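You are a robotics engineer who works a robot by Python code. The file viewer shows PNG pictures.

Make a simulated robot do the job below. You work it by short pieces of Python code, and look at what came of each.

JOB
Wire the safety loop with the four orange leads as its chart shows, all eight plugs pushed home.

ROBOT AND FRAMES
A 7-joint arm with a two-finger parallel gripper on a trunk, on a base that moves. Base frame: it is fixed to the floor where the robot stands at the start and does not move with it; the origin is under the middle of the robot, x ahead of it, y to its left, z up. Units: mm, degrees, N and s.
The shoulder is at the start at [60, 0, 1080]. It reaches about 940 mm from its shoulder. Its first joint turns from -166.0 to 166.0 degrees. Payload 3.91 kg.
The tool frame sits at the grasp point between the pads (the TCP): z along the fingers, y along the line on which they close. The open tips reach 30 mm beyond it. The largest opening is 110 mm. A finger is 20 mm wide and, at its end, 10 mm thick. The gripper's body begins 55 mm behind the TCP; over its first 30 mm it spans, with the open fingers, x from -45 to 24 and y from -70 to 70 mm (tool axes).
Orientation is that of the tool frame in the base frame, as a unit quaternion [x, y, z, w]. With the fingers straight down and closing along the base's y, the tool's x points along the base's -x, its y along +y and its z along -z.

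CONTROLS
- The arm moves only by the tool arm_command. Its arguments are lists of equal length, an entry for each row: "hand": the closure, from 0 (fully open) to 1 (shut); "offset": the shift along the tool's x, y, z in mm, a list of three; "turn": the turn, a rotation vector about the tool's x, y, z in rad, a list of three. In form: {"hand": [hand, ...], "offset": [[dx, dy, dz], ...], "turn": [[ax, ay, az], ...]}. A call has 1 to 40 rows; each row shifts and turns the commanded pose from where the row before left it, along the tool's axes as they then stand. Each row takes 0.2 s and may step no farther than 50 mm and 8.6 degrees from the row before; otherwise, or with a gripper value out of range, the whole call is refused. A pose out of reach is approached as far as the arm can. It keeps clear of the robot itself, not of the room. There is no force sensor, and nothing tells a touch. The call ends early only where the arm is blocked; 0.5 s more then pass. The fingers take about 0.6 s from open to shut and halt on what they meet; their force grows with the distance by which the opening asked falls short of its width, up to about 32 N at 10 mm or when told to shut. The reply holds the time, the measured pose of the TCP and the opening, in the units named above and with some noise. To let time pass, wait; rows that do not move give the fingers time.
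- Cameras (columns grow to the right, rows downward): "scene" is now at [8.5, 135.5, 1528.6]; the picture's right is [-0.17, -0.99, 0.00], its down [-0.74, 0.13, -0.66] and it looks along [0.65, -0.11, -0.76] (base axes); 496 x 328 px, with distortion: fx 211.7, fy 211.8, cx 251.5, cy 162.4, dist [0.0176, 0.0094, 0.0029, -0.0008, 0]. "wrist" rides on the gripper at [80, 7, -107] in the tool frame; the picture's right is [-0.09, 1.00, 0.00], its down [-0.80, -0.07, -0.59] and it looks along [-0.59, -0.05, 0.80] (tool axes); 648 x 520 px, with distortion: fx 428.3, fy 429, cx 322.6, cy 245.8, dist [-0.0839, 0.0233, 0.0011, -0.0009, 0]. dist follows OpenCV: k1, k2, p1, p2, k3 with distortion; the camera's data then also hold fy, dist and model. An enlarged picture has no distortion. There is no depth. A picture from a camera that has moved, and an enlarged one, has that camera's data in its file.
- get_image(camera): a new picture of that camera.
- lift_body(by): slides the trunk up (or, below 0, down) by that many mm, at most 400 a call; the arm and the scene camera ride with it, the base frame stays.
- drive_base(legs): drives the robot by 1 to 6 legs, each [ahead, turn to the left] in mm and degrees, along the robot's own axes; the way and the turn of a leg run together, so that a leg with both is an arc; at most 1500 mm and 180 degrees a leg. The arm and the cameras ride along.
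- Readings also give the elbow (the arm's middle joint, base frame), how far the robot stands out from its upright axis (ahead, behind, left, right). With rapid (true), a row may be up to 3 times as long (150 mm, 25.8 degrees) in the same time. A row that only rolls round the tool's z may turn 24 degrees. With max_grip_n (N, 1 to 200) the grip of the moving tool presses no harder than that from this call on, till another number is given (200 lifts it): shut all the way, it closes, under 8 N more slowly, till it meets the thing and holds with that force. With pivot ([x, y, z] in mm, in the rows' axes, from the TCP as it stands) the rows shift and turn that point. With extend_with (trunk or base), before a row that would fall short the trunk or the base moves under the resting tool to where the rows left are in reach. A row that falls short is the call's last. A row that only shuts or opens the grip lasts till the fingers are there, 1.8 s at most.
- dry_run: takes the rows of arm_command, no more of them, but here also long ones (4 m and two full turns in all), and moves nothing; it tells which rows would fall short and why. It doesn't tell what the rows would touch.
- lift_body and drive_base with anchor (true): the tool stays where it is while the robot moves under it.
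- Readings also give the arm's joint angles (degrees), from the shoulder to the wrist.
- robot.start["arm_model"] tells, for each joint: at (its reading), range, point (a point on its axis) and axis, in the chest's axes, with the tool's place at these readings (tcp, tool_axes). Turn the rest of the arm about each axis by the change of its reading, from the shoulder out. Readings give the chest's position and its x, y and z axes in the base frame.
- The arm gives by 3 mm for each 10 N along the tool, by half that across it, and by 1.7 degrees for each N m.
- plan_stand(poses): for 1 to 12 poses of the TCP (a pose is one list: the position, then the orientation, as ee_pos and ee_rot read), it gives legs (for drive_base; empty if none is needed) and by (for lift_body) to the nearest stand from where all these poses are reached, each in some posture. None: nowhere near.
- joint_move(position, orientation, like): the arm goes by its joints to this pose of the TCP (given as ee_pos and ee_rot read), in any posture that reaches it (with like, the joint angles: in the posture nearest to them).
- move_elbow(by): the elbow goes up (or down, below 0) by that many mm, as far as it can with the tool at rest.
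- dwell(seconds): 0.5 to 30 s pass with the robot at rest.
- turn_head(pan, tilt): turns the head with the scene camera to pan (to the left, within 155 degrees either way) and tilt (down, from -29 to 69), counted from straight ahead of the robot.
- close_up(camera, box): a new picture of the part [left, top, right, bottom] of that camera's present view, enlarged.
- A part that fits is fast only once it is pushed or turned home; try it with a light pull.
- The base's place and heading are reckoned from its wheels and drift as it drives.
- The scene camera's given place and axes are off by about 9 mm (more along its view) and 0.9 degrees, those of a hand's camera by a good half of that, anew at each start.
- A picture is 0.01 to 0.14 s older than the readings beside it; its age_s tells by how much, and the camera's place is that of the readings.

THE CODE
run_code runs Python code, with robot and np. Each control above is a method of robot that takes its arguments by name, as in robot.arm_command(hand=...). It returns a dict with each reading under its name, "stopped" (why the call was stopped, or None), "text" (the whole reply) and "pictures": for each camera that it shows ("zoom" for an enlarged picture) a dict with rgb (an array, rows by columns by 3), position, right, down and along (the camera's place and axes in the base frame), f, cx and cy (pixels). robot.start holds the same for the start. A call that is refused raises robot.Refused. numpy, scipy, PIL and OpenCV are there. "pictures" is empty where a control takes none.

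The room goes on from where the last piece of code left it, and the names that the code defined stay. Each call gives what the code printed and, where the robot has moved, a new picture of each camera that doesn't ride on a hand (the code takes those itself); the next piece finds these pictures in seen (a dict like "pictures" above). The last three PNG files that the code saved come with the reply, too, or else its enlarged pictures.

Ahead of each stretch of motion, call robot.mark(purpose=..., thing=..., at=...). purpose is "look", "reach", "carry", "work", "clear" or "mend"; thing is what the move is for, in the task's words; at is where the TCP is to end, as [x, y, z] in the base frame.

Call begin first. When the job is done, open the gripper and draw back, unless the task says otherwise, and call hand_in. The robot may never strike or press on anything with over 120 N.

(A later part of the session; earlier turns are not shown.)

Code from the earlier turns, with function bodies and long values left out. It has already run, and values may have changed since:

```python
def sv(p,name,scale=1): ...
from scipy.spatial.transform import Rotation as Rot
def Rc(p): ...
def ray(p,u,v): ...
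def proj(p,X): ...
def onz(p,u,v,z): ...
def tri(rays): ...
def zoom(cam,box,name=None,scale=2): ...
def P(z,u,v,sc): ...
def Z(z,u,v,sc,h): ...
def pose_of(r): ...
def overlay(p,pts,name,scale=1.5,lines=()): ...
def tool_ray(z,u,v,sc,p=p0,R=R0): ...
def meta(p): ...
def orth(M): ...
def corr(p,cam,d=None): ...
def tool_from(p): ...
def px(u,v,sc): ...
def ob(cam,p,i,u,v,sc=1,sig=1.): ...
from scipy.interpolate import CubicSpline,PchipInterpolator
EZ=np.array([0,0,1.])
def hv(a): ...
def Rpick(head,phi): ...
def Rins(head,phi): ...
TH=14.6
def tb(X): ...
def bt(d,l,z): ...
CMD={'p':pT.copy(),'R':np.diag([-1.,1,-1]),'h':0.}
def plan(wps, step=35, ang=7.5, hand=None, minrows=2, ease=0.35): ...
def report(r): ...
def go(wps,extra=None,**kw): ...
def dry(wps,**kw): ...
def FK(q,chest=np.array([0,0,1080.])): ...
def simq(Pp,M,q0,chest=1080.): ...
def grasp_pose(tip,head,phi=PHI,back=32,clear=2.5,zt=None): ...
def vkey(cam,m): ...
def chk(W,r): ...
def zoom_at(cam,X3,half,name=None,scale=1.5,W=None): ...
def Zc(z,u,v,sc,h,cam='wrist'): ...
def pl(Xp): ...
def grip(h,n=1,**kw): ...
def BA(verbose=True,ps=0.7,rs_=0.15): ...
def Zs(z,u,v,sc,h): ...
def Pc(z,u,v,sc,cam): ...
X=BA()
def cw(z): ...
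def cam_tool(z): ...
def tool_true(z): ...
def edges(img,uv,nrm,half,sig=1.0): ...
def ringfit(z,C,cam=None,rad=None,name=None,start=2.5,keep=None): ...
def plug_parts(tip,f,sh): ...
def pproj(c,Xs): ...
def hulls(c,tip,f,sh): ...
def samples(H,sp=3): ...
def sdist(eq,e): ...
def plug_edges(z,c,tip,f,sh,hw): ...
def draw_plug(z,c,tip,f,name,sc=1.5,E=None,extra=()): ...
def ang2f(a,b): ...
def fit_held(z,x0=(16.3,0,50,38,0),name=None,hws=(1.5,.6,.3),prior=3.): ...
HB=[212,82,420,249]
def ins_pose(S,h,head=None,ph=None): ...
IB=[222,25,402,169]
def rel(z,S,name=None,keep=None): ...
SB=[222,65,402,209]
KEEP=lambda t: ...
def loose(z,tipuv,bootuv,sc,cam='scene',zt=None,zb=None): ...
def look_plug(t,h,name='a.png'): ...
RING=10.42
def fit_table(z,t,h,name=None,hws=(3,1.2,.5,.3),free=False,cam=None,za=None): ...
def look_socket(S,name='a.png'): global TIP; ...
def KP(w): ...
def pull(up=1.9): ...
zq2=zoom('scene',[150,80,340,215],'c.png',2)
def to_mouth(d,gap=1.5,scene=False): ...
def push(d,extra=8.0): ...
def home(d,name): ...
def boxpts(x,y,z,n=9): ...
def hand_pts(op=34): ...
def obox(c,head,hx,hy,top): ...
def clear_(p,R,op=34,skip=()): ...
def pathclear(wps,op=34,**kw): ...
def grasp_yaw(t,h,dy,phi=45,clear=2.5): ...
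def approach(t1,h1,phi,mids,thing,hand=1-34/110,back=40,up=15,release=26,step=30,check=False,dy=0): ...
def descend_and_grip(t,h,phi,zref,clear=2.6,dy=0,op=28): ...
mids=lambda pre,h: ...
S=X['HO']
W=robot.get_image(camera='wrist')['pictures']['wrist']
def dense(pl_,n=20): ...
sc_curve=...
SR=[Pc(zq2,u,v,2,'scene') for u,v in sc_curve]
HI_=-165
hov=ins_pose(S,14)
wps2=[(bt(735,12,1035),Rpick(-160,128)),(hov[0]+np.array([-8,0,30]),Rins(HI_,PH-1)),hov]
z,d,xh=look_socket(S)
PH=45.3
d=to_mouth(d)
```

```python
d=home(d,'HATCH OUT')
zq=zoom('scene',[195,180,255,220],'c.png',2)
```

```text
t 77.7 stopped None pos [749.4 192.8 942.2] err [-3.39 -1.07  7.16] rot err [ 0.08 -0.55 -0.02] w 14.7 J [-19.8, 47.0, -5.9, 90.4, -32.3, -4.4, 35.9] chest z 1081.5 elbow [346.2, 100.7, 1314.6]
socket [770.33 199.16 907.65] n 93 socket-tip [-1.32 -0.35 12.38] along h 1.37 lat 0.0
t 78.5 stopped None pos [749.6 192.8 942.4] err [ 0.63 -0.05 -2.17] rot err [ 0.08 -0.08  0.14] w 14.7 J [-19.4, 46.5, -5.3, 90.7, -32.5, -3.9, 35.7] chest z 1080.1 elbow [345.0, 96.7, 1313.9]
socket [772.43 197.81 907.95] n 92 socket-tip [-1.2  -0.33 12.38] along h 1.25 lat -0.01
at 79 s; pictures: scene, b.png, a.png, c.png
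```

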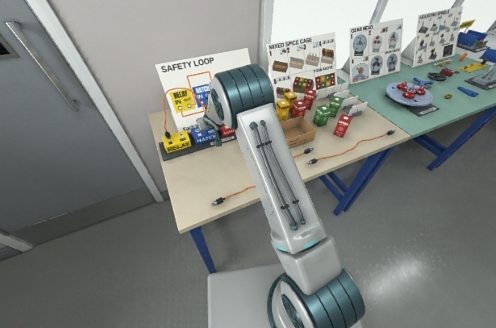

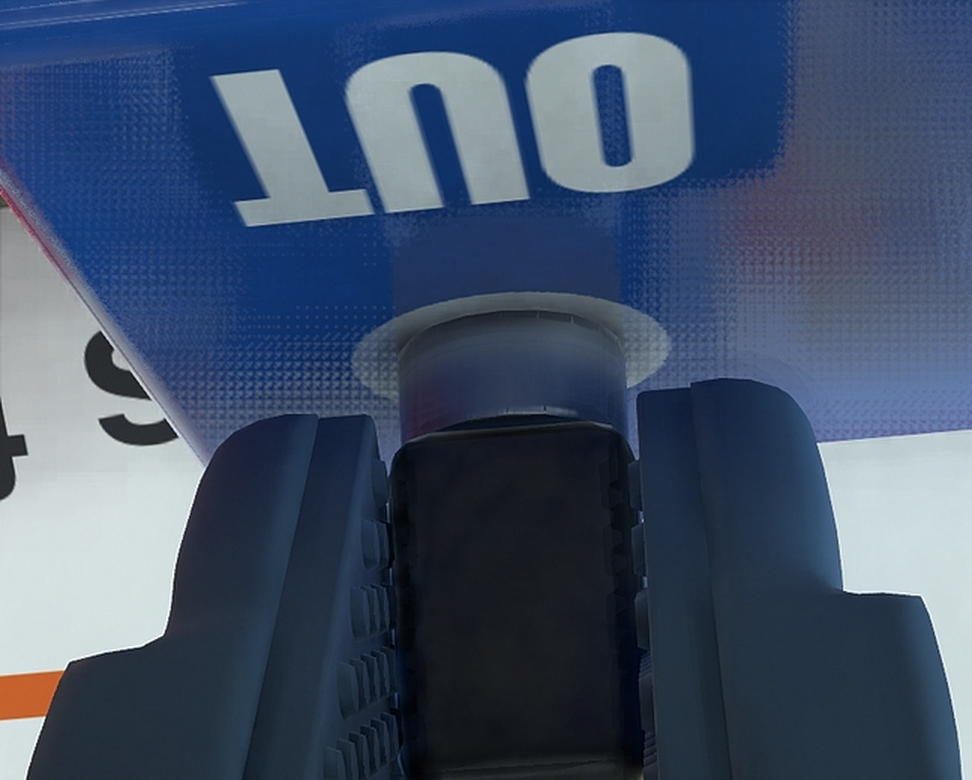

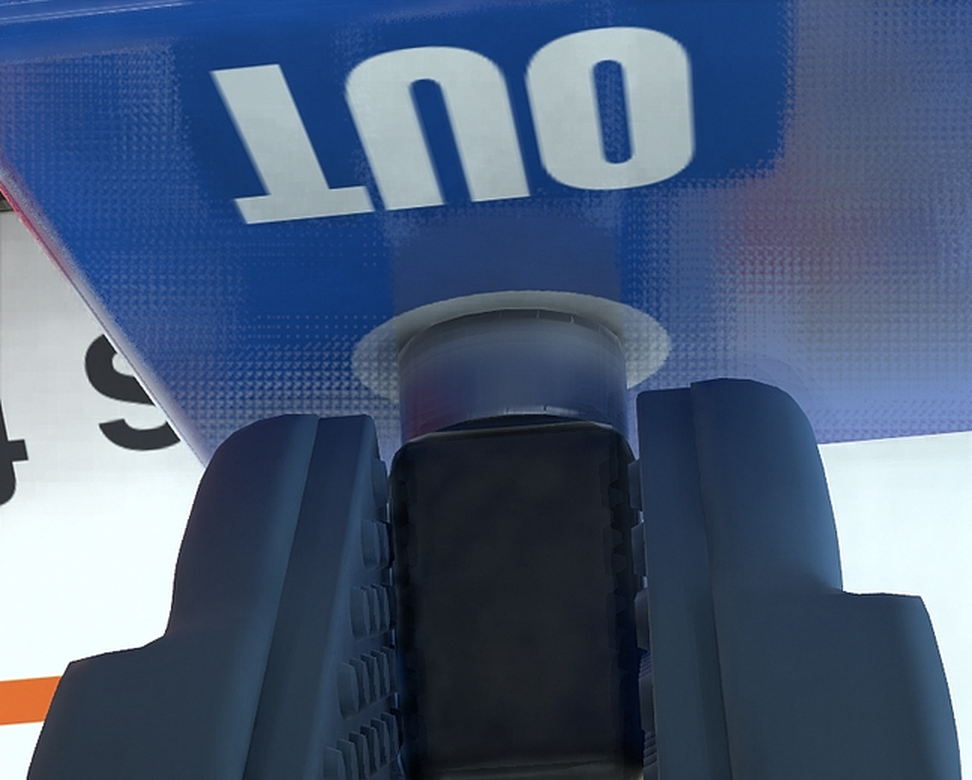

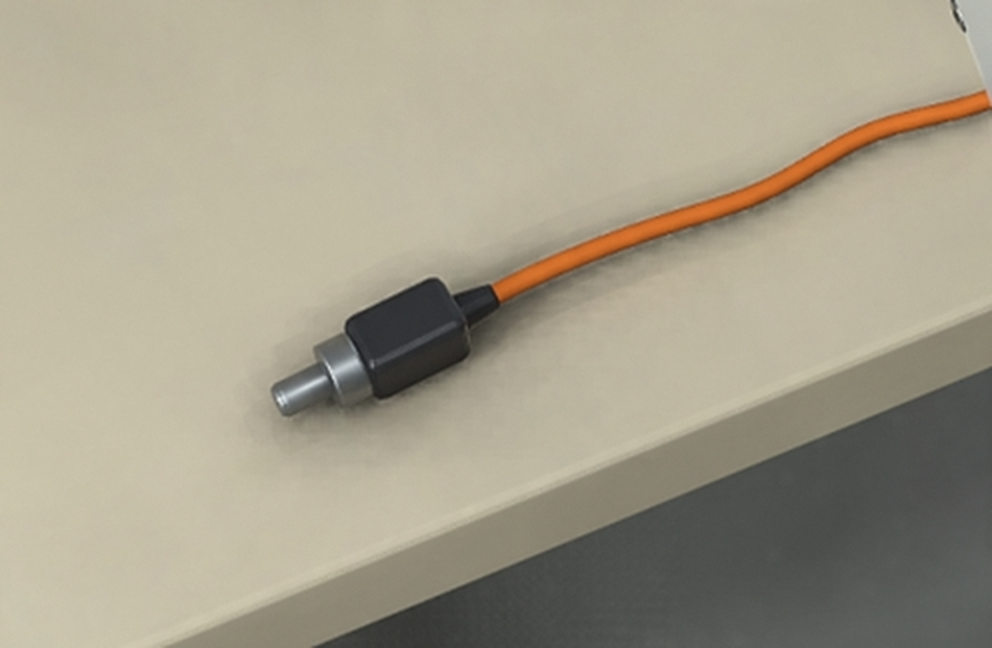

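```python
t1,h1=loose(zq,(280,401),(497,295),2);h1-=360
mids=lambda pre,h:[(bt(610,5,1030),Rpick(-198,100)),(pre+[0,0,45]+hv(TH)*30-10*hv(h),Rpick(h+15,58))]
approach(t1,h1,45,mids,'',check=True)
```

```text
tip [399.32 205.99 868.5 ] [438.35  98.68 868.5 ] len 51.6 head 111.8 table 97.2
clear {'fing-modules': 9.5}
20 rows
every row is in reach
[[-18.92  46.3   -4.56  90.49 -32.76  -3.23  35.62   0.  ]
 [-16.57  36.33  -0.01  97.38 -31.33   5.36  35.99   0.  ]
 [-14.04  30.28   5.75  97.42 -20.98  29.2   38.96   0.  ]
 [-13.01  27.94   7.29  96.47 -10.06  49.84  45.39   0.  ]
 [ -5.74  26.23  10.86 103.06   7.52  55.96  46.88   0.  ]
 [  1.56  27.53  13.34 111.34  23.46  57.79  46.2    0.  ]
 [  9.61  31.12  16.5  120.87  39.87  52.33  38.69   0.  ]]
at 79 s; pictures: scene
```

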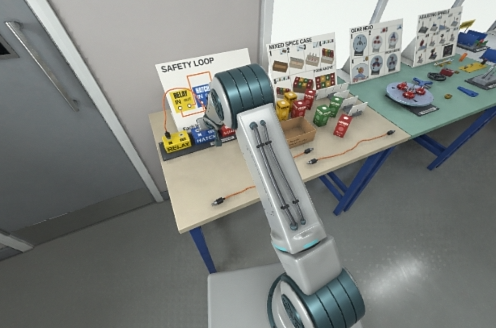

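```python
zp=approach(t1,h1,45,mids,'left plug of third lead')
t2,h2=fit_table(zp,t1,h1,'a.png');fit_table(zp,t2,h2,free=True,hws=(.6,.3));print(t2-t1,h2-h1)
zL2=zoom('scene',[150,70,300,170],'b.png',2);
```

```text
clear {'fing-modules': 9.5}
t 79.2 stopped None pos [747.3 191.3 944.4] err [-1.67 -1.55 -0.17] rot err [ 0.02 -0.09 -0.01] w 25.9 J [-19.2, 46.3, -5.1, 90.8, -32.6, -3.7, 35.7] chest z 1080.3 elbow [342.2, 94.4, 1318.4]
t 83.6 stopped None pos [419.7 155.5 936.9] err [0.08 0.24 0.62] rot err [-0.09 -0.1   0.13] w 33.2 J [15.2, 33.4, 21.4, 123.5, 42.7, 49.1, 37.1] chest z 1079.0 elbow [295.4, -50.2, 1377.5]
mount [  77.89    6.11 -107.3 ] [-0.12 -0.1   0.09] vs cmd [ 0.07 -1.61 -0.49] [-0.18 -0.16 -0.02] FK [-0.71 -0.32  0.28]
fit [ 400.2   205.4  -247.84] n [59, 52, 36] med 0.4
fit [ 400.13  205.54 -247.87  868.29   -0.92] n [59, 52, 38] med 0.27
[ 0.88 -0.6   0.  ] 0.3516445656921121
at 84 s; pictures: scene, a.png, b.png
```

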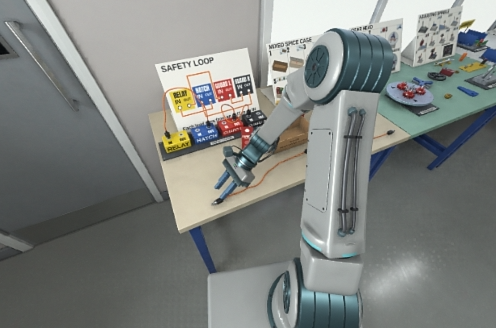

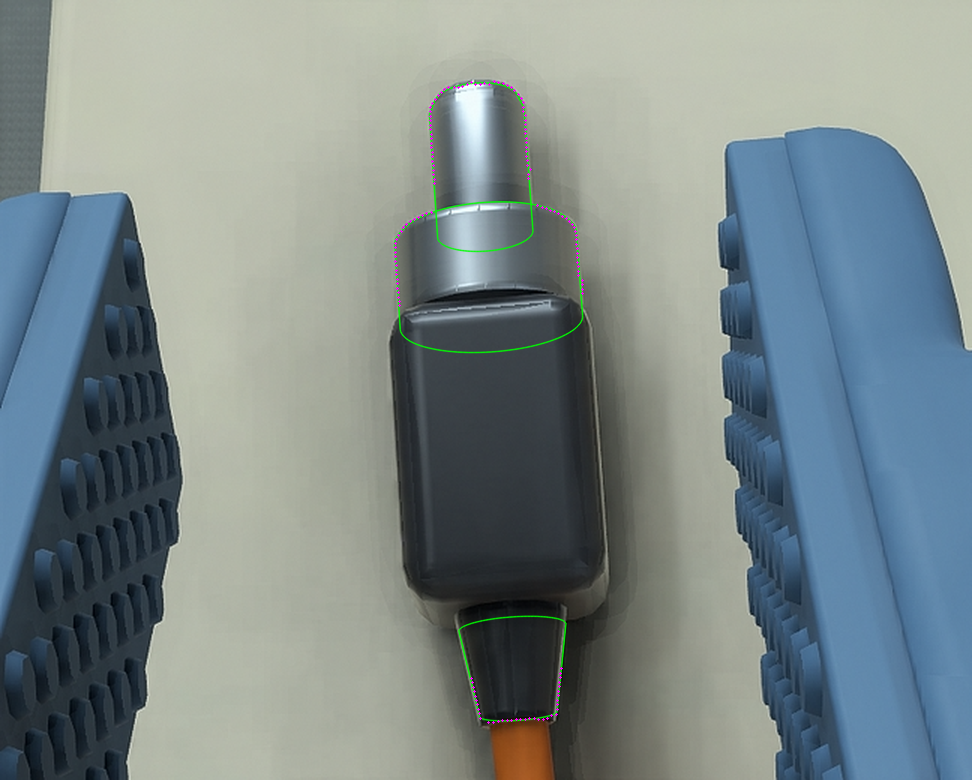

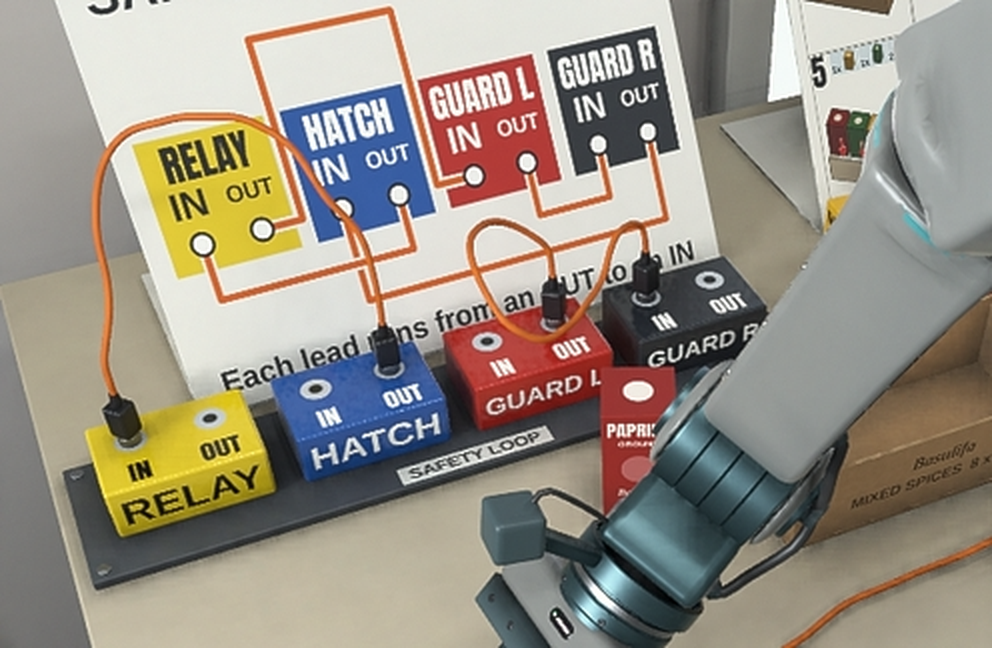

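```python
xb=descend_and_grip(t2,h2,45,zp)
if abs(xb[1])<3 and abs(xb[4])<4:
    r=grip(1.0);zc_=zoom('wrist',HB);xh=fit_held(zc_,(xb[0],0,xb[2],45,0),'a.png',hws=(1.2,.5,.3))
for uv in [(105,160),(200,115),(290,145),(350,220)]:
    o,rr=Pc(zL2,*uv,2,'scene');print([tb(o+rr*(dd-o@hv(TH))/(rr@hv(TH))).round(0) for dd in (796,750,700)])
```

```text
grasp [417.73 162.75 891.33] off [ 0.07 -0.69  0.06] {}
t 84.8 stopped None pos [417.2 162.6 890.7] err [-0.53 -0.15 -0.63] rot err [ 0.07  0.05 -0.08] w 28.5 J [14.3, 40.5, 21.5, 123.0, 44.0, 43.6, 33.0] chest z 1079.0 elbow [328.1, -54.3, 1343.9]
held [19.41 -0.64 48.82 46.03  0.25] n [64, 56, 40] med 0.42
expected in tool [19.16 -0.54 47.01] axis over corner 7.484958034892159
t 85.4 stopped None pos [417.3 162.6 890.7] err [-0.43 -0.15 -0.63] rot err [ 0.07  0.05 -0.08] w 15.1 J [14.3, 40.5, 21.5, 123.0, 44.0, 43.6, 33.0] chest z 1079.0 elbow [328.1, -54.3, 1343.9]
held [20.1   0.75 47.94 46.4   1.24] n [64, 57, 40] med 0.56
[array([ 796.,  135., 1101.]), array([ 750.,  134., 1127.]), array([ 700.,  134., 1155.])]
[array([ 796.,   79., 1116.]), array([ 750.,   82., 1141.]), array([ 700.,   86., 1168.])]
[array([ 796.,   33., 1087.]), array([ 750.,   39., 1114.]), array([ 700.,   46., 1143.])]
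[array([ 796.,    7., 1030.]), array([ 750.,   15., 1060.]), array([ 700.,   23., 1093.])]
at 85 s; pictures: scene, b.png, a.png
```

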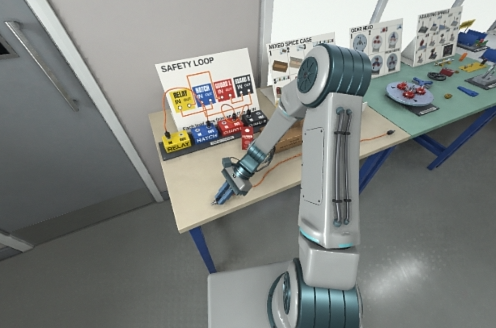

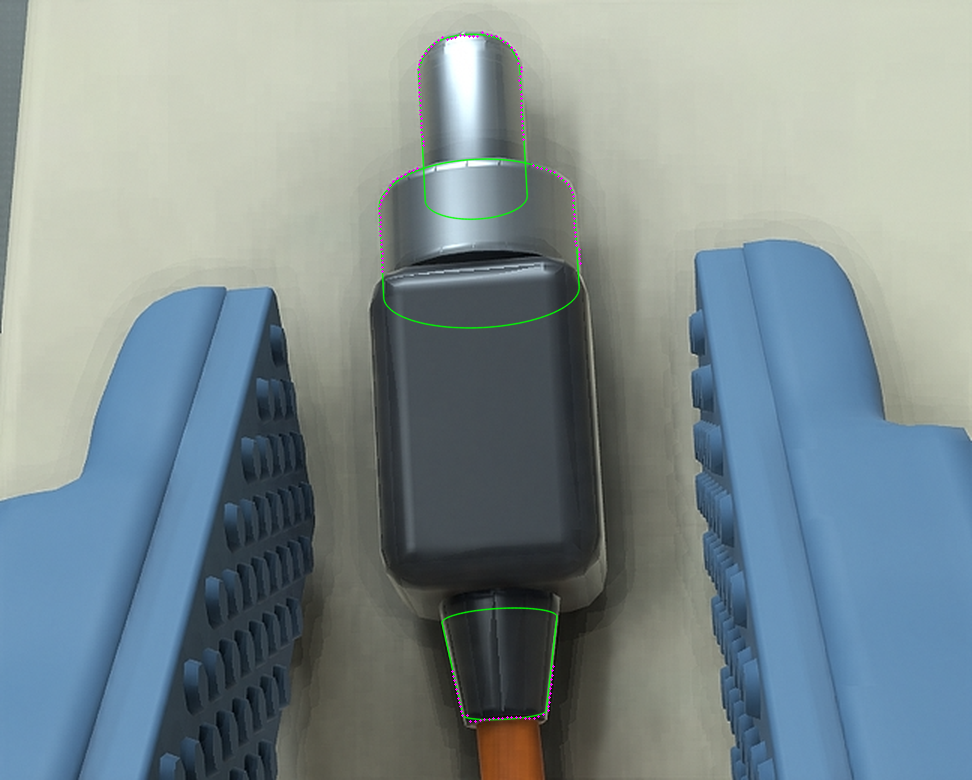

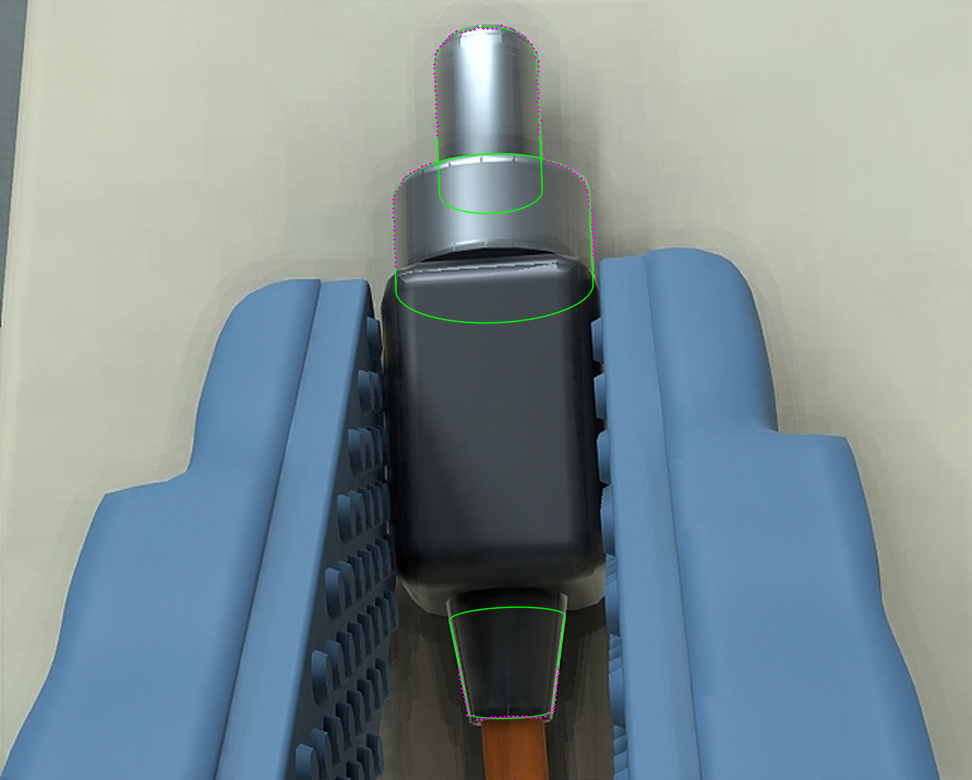

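```python
TIP=np.array([19.8,0.5,48.5]);PH=45.5;YW=0.8;HI_=-190;S=X['RO']
def ins_pose(S,h,head=None):
    R=Rins(HI_ if head is None else head,PH)
    f=R@ang2f(PH,YW);ax=np.cross(f,-EZ);R=Rot.from_rotvec(ax).as_matrix()@R
    return np.array(S)+h*EZ-R@TIP,R
hov=ins_pose(S,14)
wps=[(bt(452,80,965),Rpick(-247,53)),(bt(500,170,1075),Rpick(-243,80)),(bt(565,245,1130),Rpick(-232,106))]
wps2=[(bt(680,195,1070),Rpick(-208,126)),(bt(748,146,1005),Rpick(-193,134)),hov]
print(pathclear(wps+wps2+[ins_pose(S,-12)],op=15))
dry(wps+wps2+[ins_pose(S,-20)])
robot.mark(purpose='carry',thing='left plug of third lead to RELAY OUT',at=ins_pose(S,-12)[0].tolist())
r=go(wps+wps2[:1],step=26,ease=.5)
W=robot.get_image(camera='wrist')['pictures']['wrist'];sv(W,'a.png',1.5)
zq=zoom('scene',[150,70,340,215],'c.png',2)
```

```text
{'fing-modules': 7.0}
21 rows
every row is in reach
t 90.7 stopped None pos [ 608.6  358.7 1068.3] err [-0.29 -1.41 -1.7 ] rot err [-0.11  0.13 -0.04] w 15.0 J [-41.0, 40.1, 3.7, 74.6, -42.7, 60.5, 91.7] chest z 1079.0 elbow [266.4, 182.9, 1344.1]
at 92 s; pictures: scene, a.png, c.png
```

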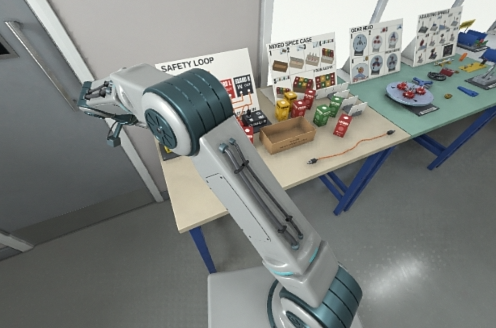

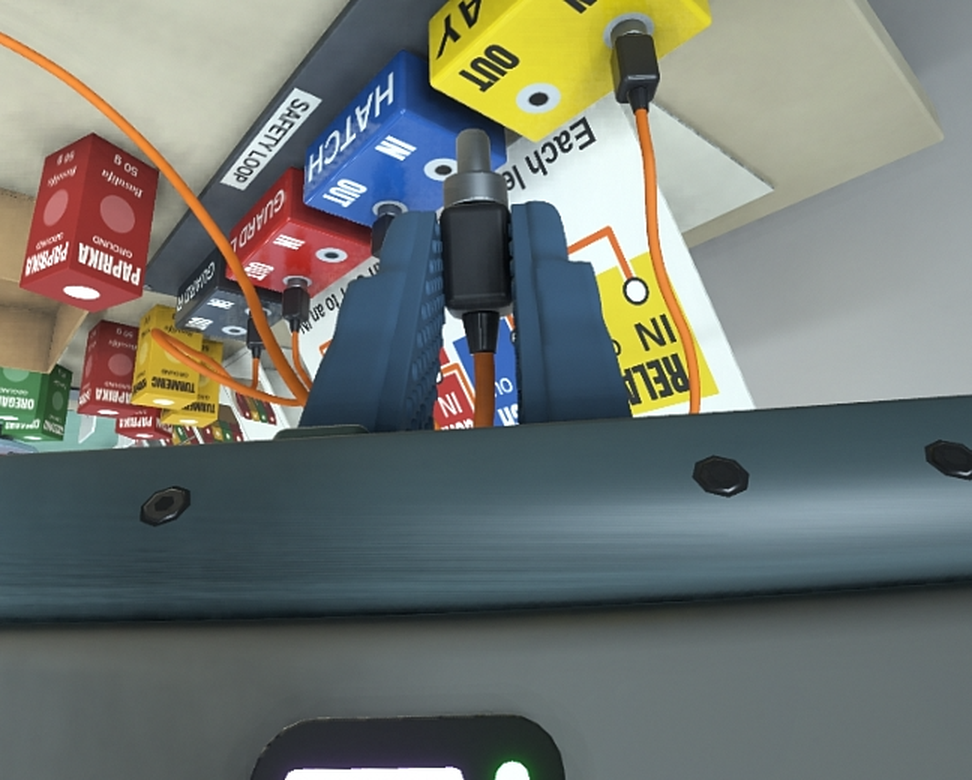

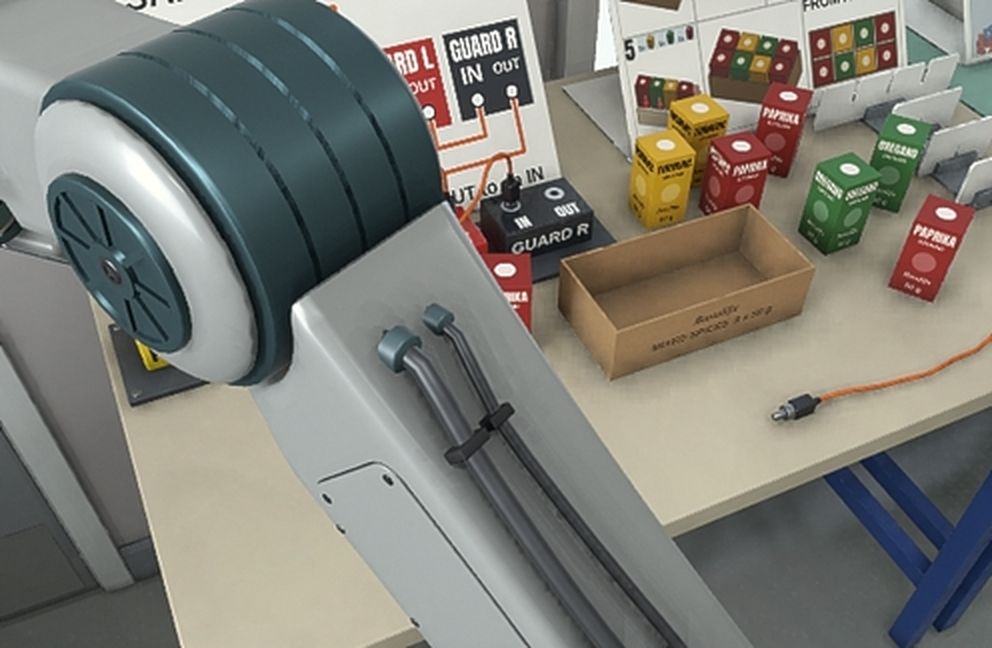

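```python
for h in (870,885,900): print(tb(Zc(W,0,40,1.5,h)),tb(Zc(W,80,88,1.5,h+15)))
sc_curve=dense([(552,280),(548,250),(528,231),(495,220),(474,240),(476,275),(497,315),(540,339),(580,315),(603,270),(618,232),(638,224),(646,254)])
SR=[Pc(zL2,u,v,2,'scene') for u,v in sc_curve]
for uv in [(295,345),(305,385),(290,403),(250,393),(205,370),(170,350),(154,333),(175,345),(215,368),(250,390),(256,370)]:
    rw=Pc(W,*uv,1.5,'wrist');res=[tri([rw,r_]) for r_ in SR];e=np.array([r_[1][0] for r_ in res])
    loc=[i for i in range(1,len(e)-1) if e[i]<e[i-1] and e[i]<e[i+1] and e[i]<3.5]
    print(uv,[(round(i/21.7,1),tb(res[i][0]).round(0).tolist()) for i in loc])
```

```text
[598.06 -38.93 870.  ] [633.45 -31.47 885.  ]
[598.37 -19.51 885.  ] [631.47 -11.27 900.  ]
[598.67  -0.09 900.  ] [629.48   8.93 915.  ]
(295, 345) [(0.5, [802.0, -126.0, 957.0]), (5.1, [772.0, -64.0, 981.0]), (9.4, [829.0, -179.0, 936.0]), (11.7, [847.0, -216.0, 922.0])]
(305, 385) [(2.2, [801.0, -106.0, 992.0]), (4.0, [781.0, -66.0, 1005.0])]
(290, 403) [(2.5, [784.0, -93.0, 1010.0]), (3.7, [772.0, -67.0, 1017.0])]
(250, 393) [(1.3, [764.0, -108.0, 1003.0]), (4.6, [741.0, -54.0, 1018.0]), (10.5, [794.0, -180.0, 981.0])]
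(205, 370) [(5.5, [715.0, -52.0, 1010.0]), (8.8, [745.0, -140.0, 982.0])]
(170, 350) [(6.2, [698.0, -58.0, 1001.0]), (8.0, [714.0, -114.0, 982.0])]
(154, 333) [(6.9, [694.0, -75.0, 987.0]), (7.3, [697.0, -89.0, 982.0])]
(175, 345) [(6.2, [701.0, -60.0, 997.0]), (8.0, [717.0, -114.0, 978.0])]
(215, 368) [(5.4, [721.0, -52.0, 1008.0]), (8.9, [753.0, -144.0, 979.0])]
(250, 390) [(1.2, [764.0, -109.0, 1000.0]), (4.7, [741.0, -54.0, 1016.0]), (10.2, [791.0, -174.0, 981.0]), (10.8, [797.0, -186.0, 978.0])]
(256, 370) [(0.6, [770.0, -114.0, 985.0]), (5.0, [745.0, -56.0, 1004.0]), (9.5, [791.0, -165.0, 968.0]), (11.6, [805.0, -198.0, 957.0])]
at 92 s; pictures: none, as the robot has not moved
```

```python
r=go(wps2[1:],step=22,ease=.7)
def look_socket(S,name='a.png'):
    zh=zoom('wrist',HB);xh=fit_held(zh,(*TIP,PH,YW),hws=(1.,.5,.3))
    z=zoom('wrist',IB);d=rel(z,S,name)
    return z,d,xh
def rel(z,S,name=None,keep=None):
    C,r_,n,md=ringfit(z,S,rad=RING,keep=keep)
    p,R=tool_true(z);tip=p+R@TIP;d=C-tip
    h=CMD['R'][:,0].copy();h[2]=0;h/=np.linalg.norm(h)
    print('socket',C,'n',n,'socket-tip',d,'along h',(d@h).round(2),'lat',(d@CMD['R'][:,1]).round(2))
    if name:
        c=cw(z);th=np.linspace(0,6.283,60);D=np.c_[np.cos(th),np.sin(th),0*th]
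        draw_plug(z,cam_tool(z),TIP,ang2f(PH,YW),name,extra=[pproj(c,C+RING*D),pproj(c,np.r_[tip[:2],C[2]]+3.9*D)])
    return d
z,d,xh=look_socket(S)
zq=zoom('scene',[150,70,340,215],'c.png',2)
```

```text
t 93.9 stopped None pos [717.6 320.7 967.3] err [-1.62 -1.59 -1.09] rot err [ 0.07 -0.19  0.12] w 15.0 J [-35.6, 50.7, -2.7, 76.3, -60.9, 33.0, 91.3] chest z 1079.2 elbow [320.9, 183.2, 1293.0]
held [20.69  0.49 47.21 46.97  0.73] n [64, 58, 40] med 0.45
socket [736.34 317.51 908.07] n 180 socket-tip [ -1.61   0.94 -10.65] along h 1.73 lat 0.79
at 94 s; pictures: scene, a.png, c.png
```

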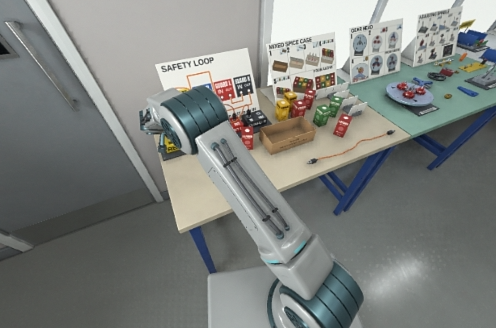

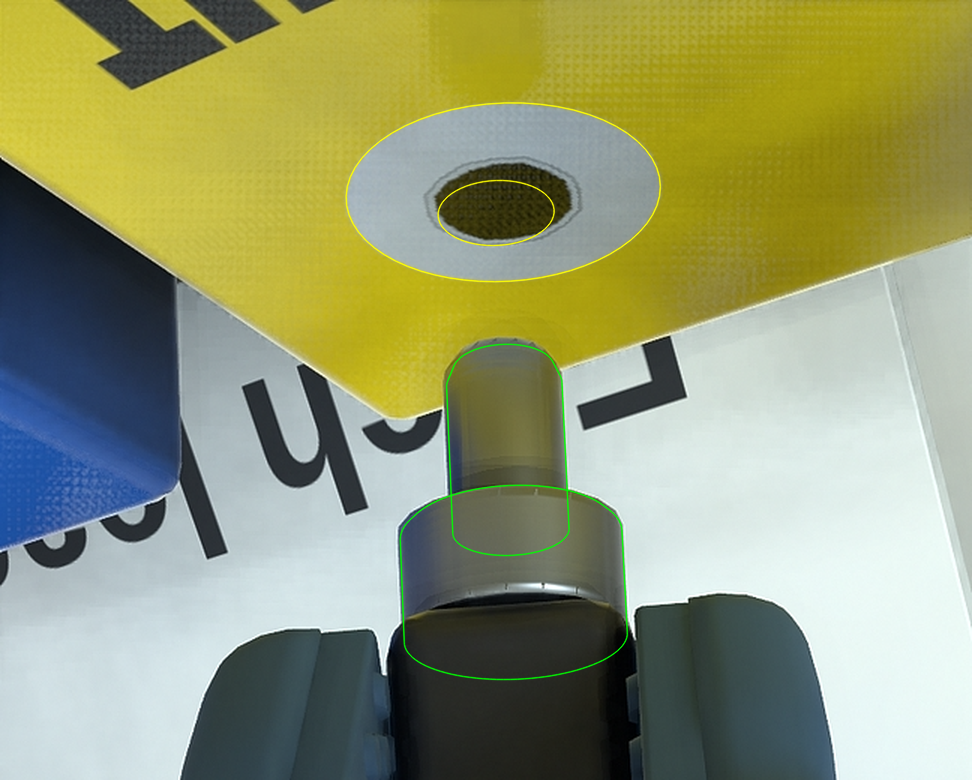

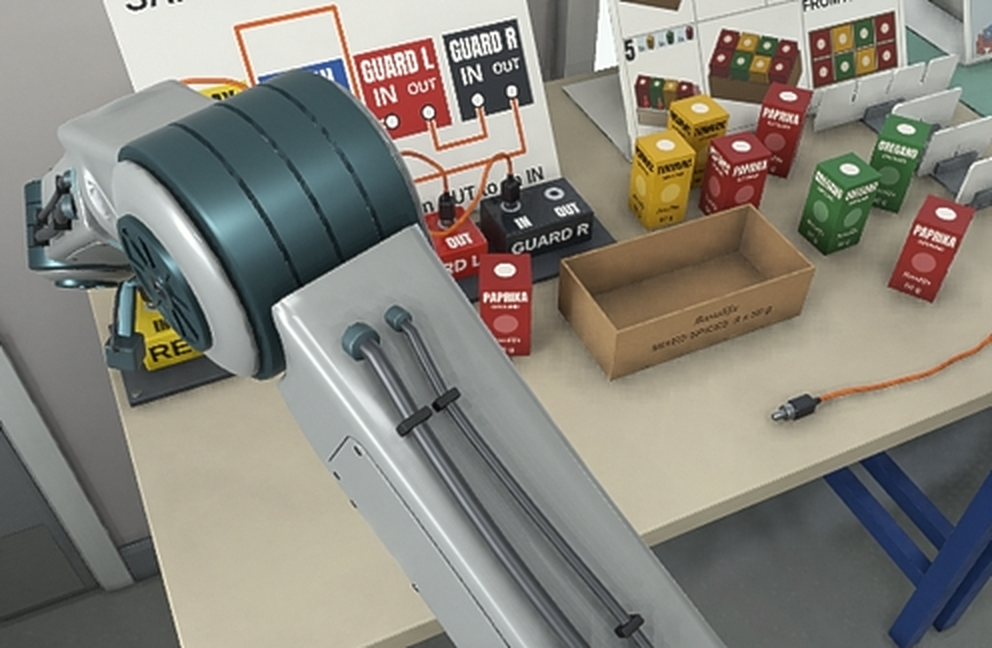

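```python
TIP=np.array([20.3,0.42,48.25]);d=rel(z,S)
d=to_mouth(d)
```

```text
socket [736.34 317.51 908.07] n 180 socket-tip [ -1.07   0.93 -10.47] along h 1.21 lat 0.87
t 94.6 stopped None pos [717.8 321.9 958.7] err [-0.35 -1.32 -0.72] rot err [ 0.12 -0.19  0.01] w 15.0 J [-36.1, 51.6, -3.3, 76.3, -61.3, 32.4, 92.4] chest z 1079.2 elbow [323.8, 187.0, 1285.9]
socket [738.34 317.36 906.74] n 139 socket-tip [-0.62 -1.02 -1.68] along h 0.45 lat -1.09
at 95 s; pictures: scene, a.png
```

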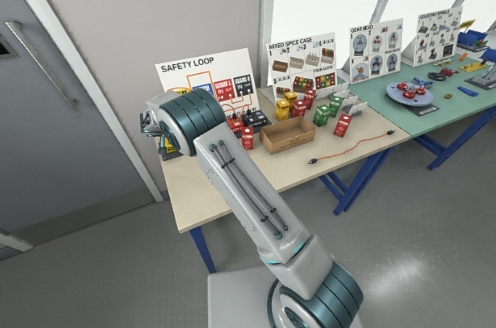

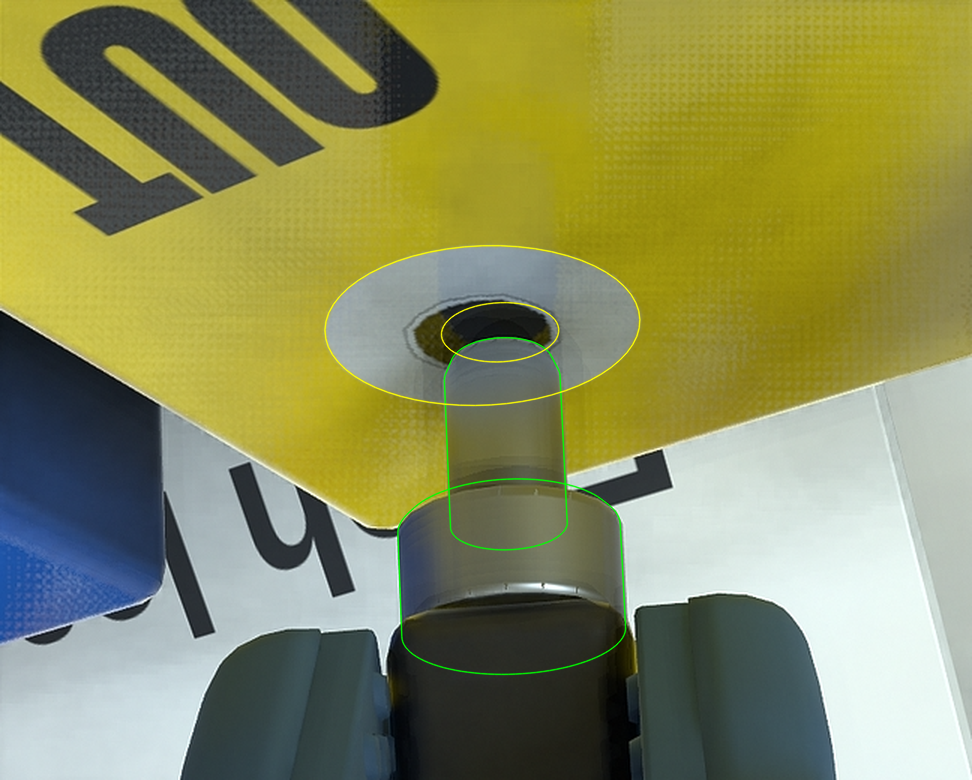

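```python
def push(d,extra=8.0):
    pA=CMD['p']+np.r_[d[:2]*.8,0]
    seat=pA+[0,0,d[2]-11.7]
    globals()['SEAT']=seat
    rowsA=[pA+[0,0,0.4*d[2]],pA+[0,0,d[2]-1.5]]
    end=seat+[0,0,-extra]-0.42*extra*hv(HI_)
    pts_=rowsA+[rowsA[-1]+(end-rowsA[-1])*k/5 for k in range(1,6)]
    off=np.diff(np.vstack([CMD['p']]+pts_),axis=0)@CMD['R']
    r=robot.arm_command(hand=[1.]*len(off),offset=off.tolist(),turn=[[0,0,0]]*len(off));CMD['p']=end;globals()['LAST']=r;report(r)
    z=zoom('wrist',SB);d=rel(z,S,keep=KP(85));sv(z,'b.png',1.5)
    return d
d=home(d,'RELAY OUT')
W=robot.get_image(camera='wrist')['pictures']['wrist'];sv(W,'c.png',1.5)
```

```text
t 96.1 stopped None pos [715.7 321.8 944.6] err [-5.26 -0.02  6.56] rot err [ 0.09 -0.45  0.01] w 15.0 J [-36.9, 53.0, -4.6, 76.3, -62.2, 31.4, 94.5] chest z 1079.5 elbow [319.1, 192.5, 1276.6]
socket [737.53 317.35 907.97] n 95 socket-tip [ 0.37 -0.15 11.96] along h -0.38 lat -0.25
t 96.9 stopped None pos [715.9 321.8 944.7] err [-1.16 -0.7  -2.57] rot err [0.14 0.06 0.01] w 15.0 J [-36.9, 52.6, -4.4, 76.7, -61.9, 31.3, 94.2] chest z 1078.6 elbow [321.0, 191.5, 1278.6]
socket [737.43 317.67 906.98] n 95 socket-tip [ 0.36 -0.1  11.99] along h -0.37 lat -0.21
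at 97 s; pictures: scene, b.png, a.png, c.png
```

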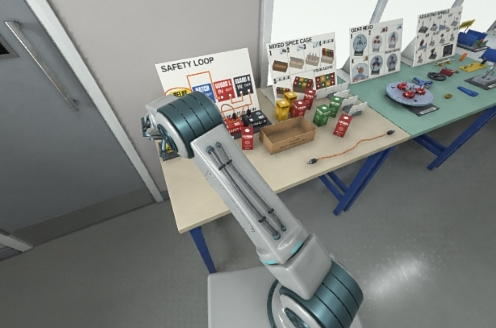

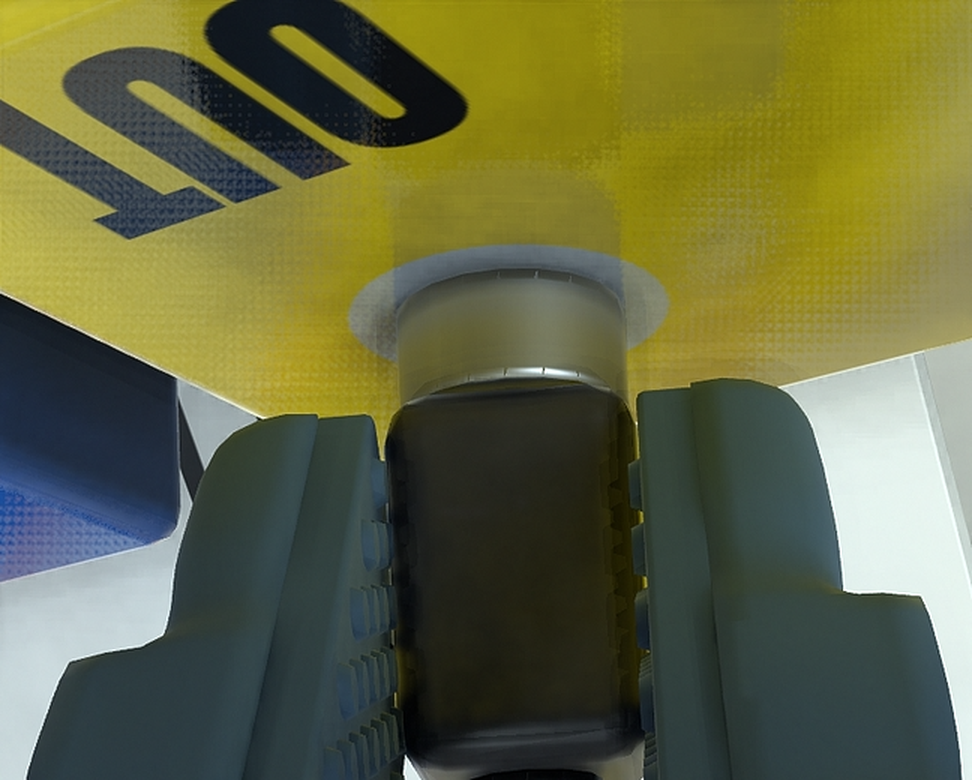

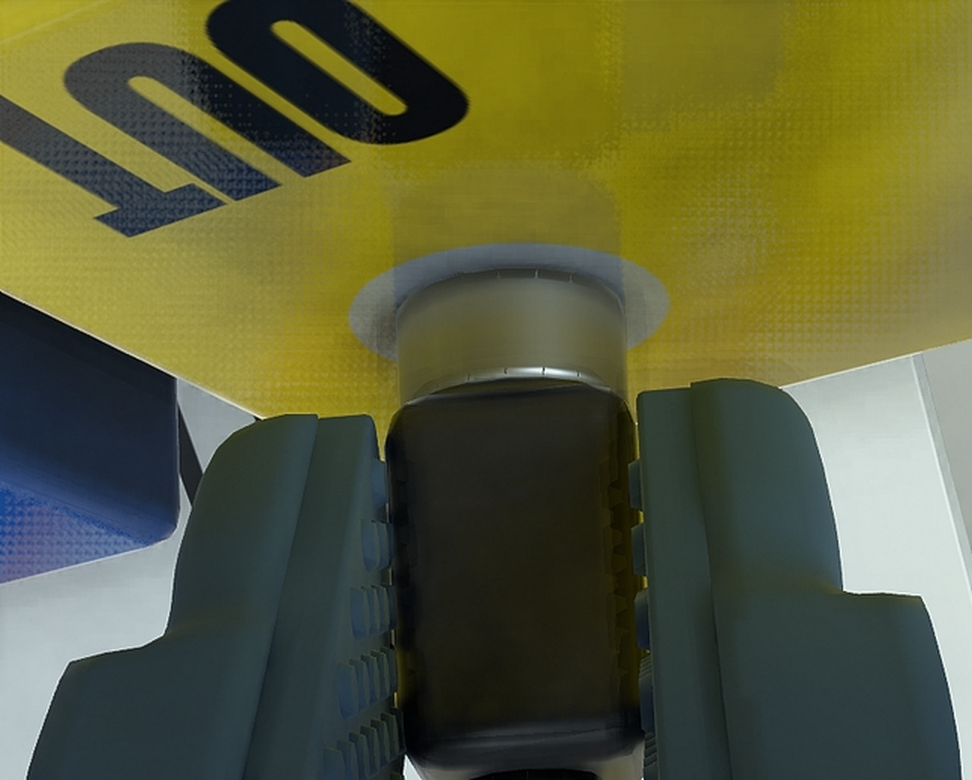

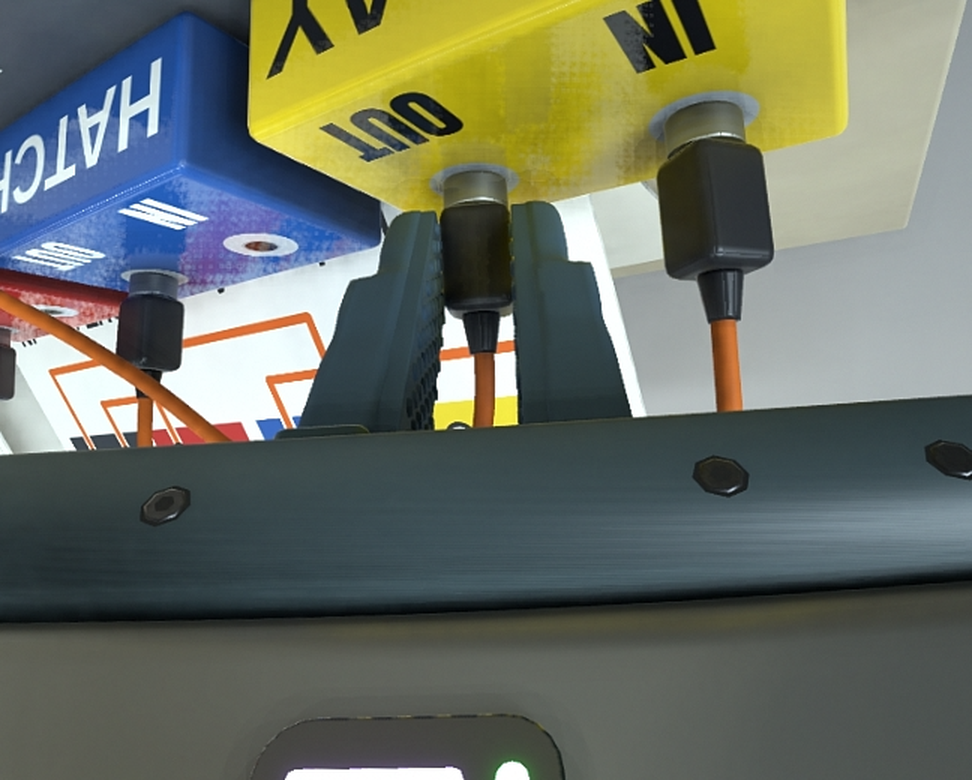

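```python
wps=[(CMD['p']-40*CMD['R'][:,2]+[0,0,15],CMD['R']),(bt(685,115,1050),Rpick(-178,100)),(bt(615,15,1025),Rpick(-158,60))]
print(pathclear(wps));dry(wps)
robot.mark(purpose='clear',thing='plug in RELAY OUT',at=wps[0][0].tolist())
grip(1-26/110)
robot.mark(purpose='reach',thing='second plug of third lead',at=bt(560,-40,892).tolist())
go(wps,step=30,ease=.5,hand=1-34/110)
W=robot.get_image(camera='wrist')['pictures']['wrist'];sv(W,'a.png',1.5)
zq=zoom('scene',[150,70,340,215],'c.png',2)
```

```text
{'fing-modules': 11.7}
13 rows
every row is in reach
t 97.5 stopped None pos [717.5 321.5 945.9] err [ 0.44 -1.   -1.37] rot err [0.14 0.06 0.01] w 25.9 J [-36.6, 52.5, -4.1, 76.5, -61.6, 31.6, 93.5] chest z 1078.9 elbow [320.8, 189.4, 1278.9]
t 100.8 stopped None pos [ 591.   169.4 1024. ] err [-0.36 -0.14 -1.  ] rot err [ 0.03  0.   -0.04] w 32.8 J [-4.1, 53.8, 30.0, 60.0, -20.2, 101.5, 9.1] chest z 1080.0 elbow [382.2, 39.7, 1278.5]
at 101 s; pictures: scene, a.png, c.png
```

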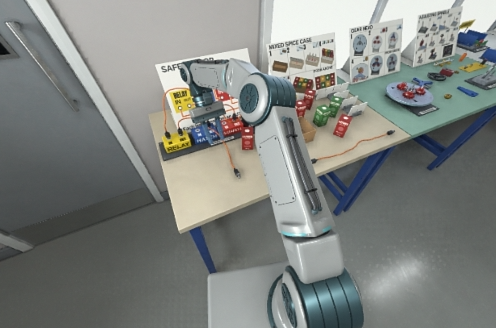

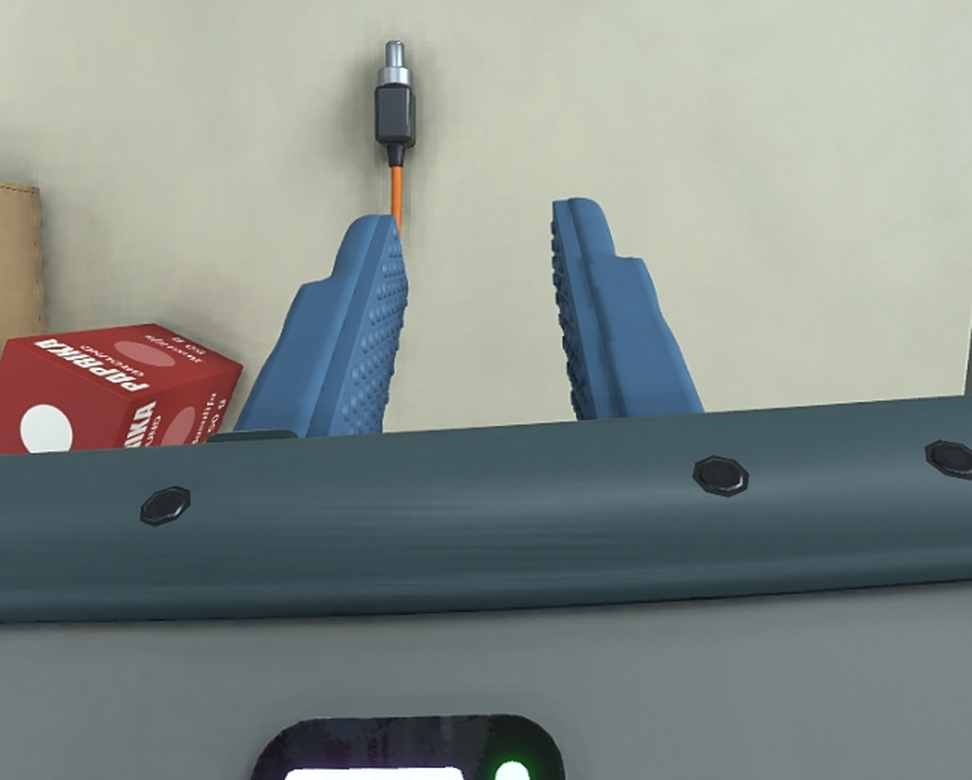

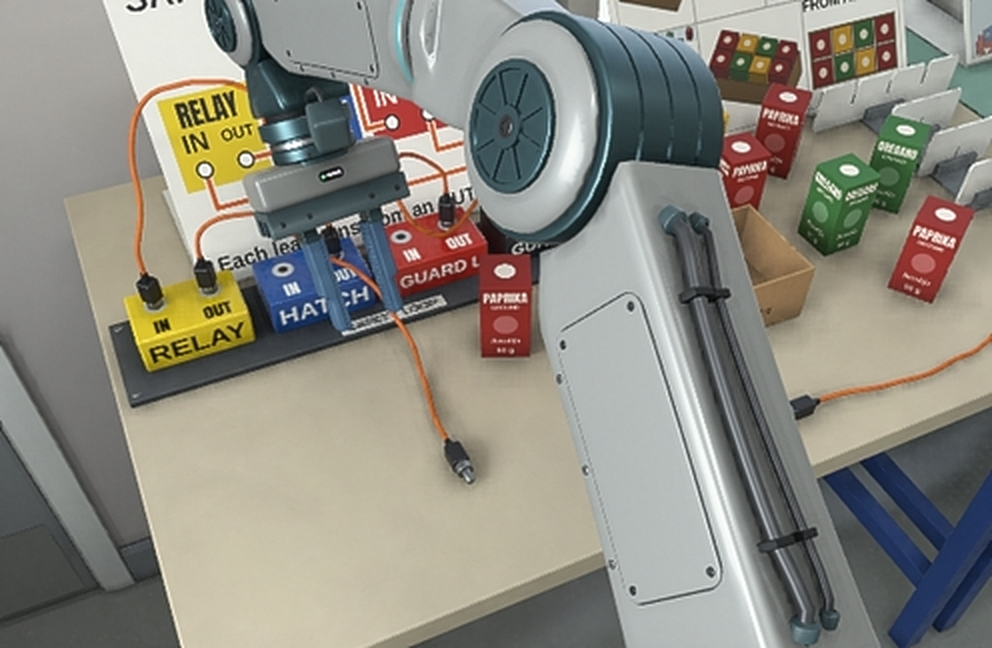

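```python
t1,h1=loose(W,(395,45),(396,166),1.5,'wrist')
zp=zoom_at('wrist',t1-26*hv(h1),60,W=W)
t1,h1=fit_table(zp,t1,h1,'a.png');fit_table(zp,t1,h1,free=True,hws=(.8,.4))
for dy in (0,5,10,15): print(dy,clear_(*grasp_yaw(t1,h1,dy)))
zs=zoom_at('scene',t1-26*hv(h1),25,'b.png',2)
```

```text
tip [501.68  95.35 868.5 ] [509.51 -34.19 868.5 ] len 50.5 head -162.5 table -177.1
fit [ 501.13   95.16 -162.43] n [63, 54, 36] med 0.68
fit [ 501.01   95.53 -163.83  870.54   -7.52] n [64, 50, 36] med 0.41
0 {'body-paprika': 12.5, 'flange-paprika': 26.8}
5 {'body-paprika': 21.3, 'flange-paprika': 36.9}
10 {'body-paprika': 29.6}
15 {'body-paprika': 37.2}
at 101 s; pictures: a.png, b.png
```

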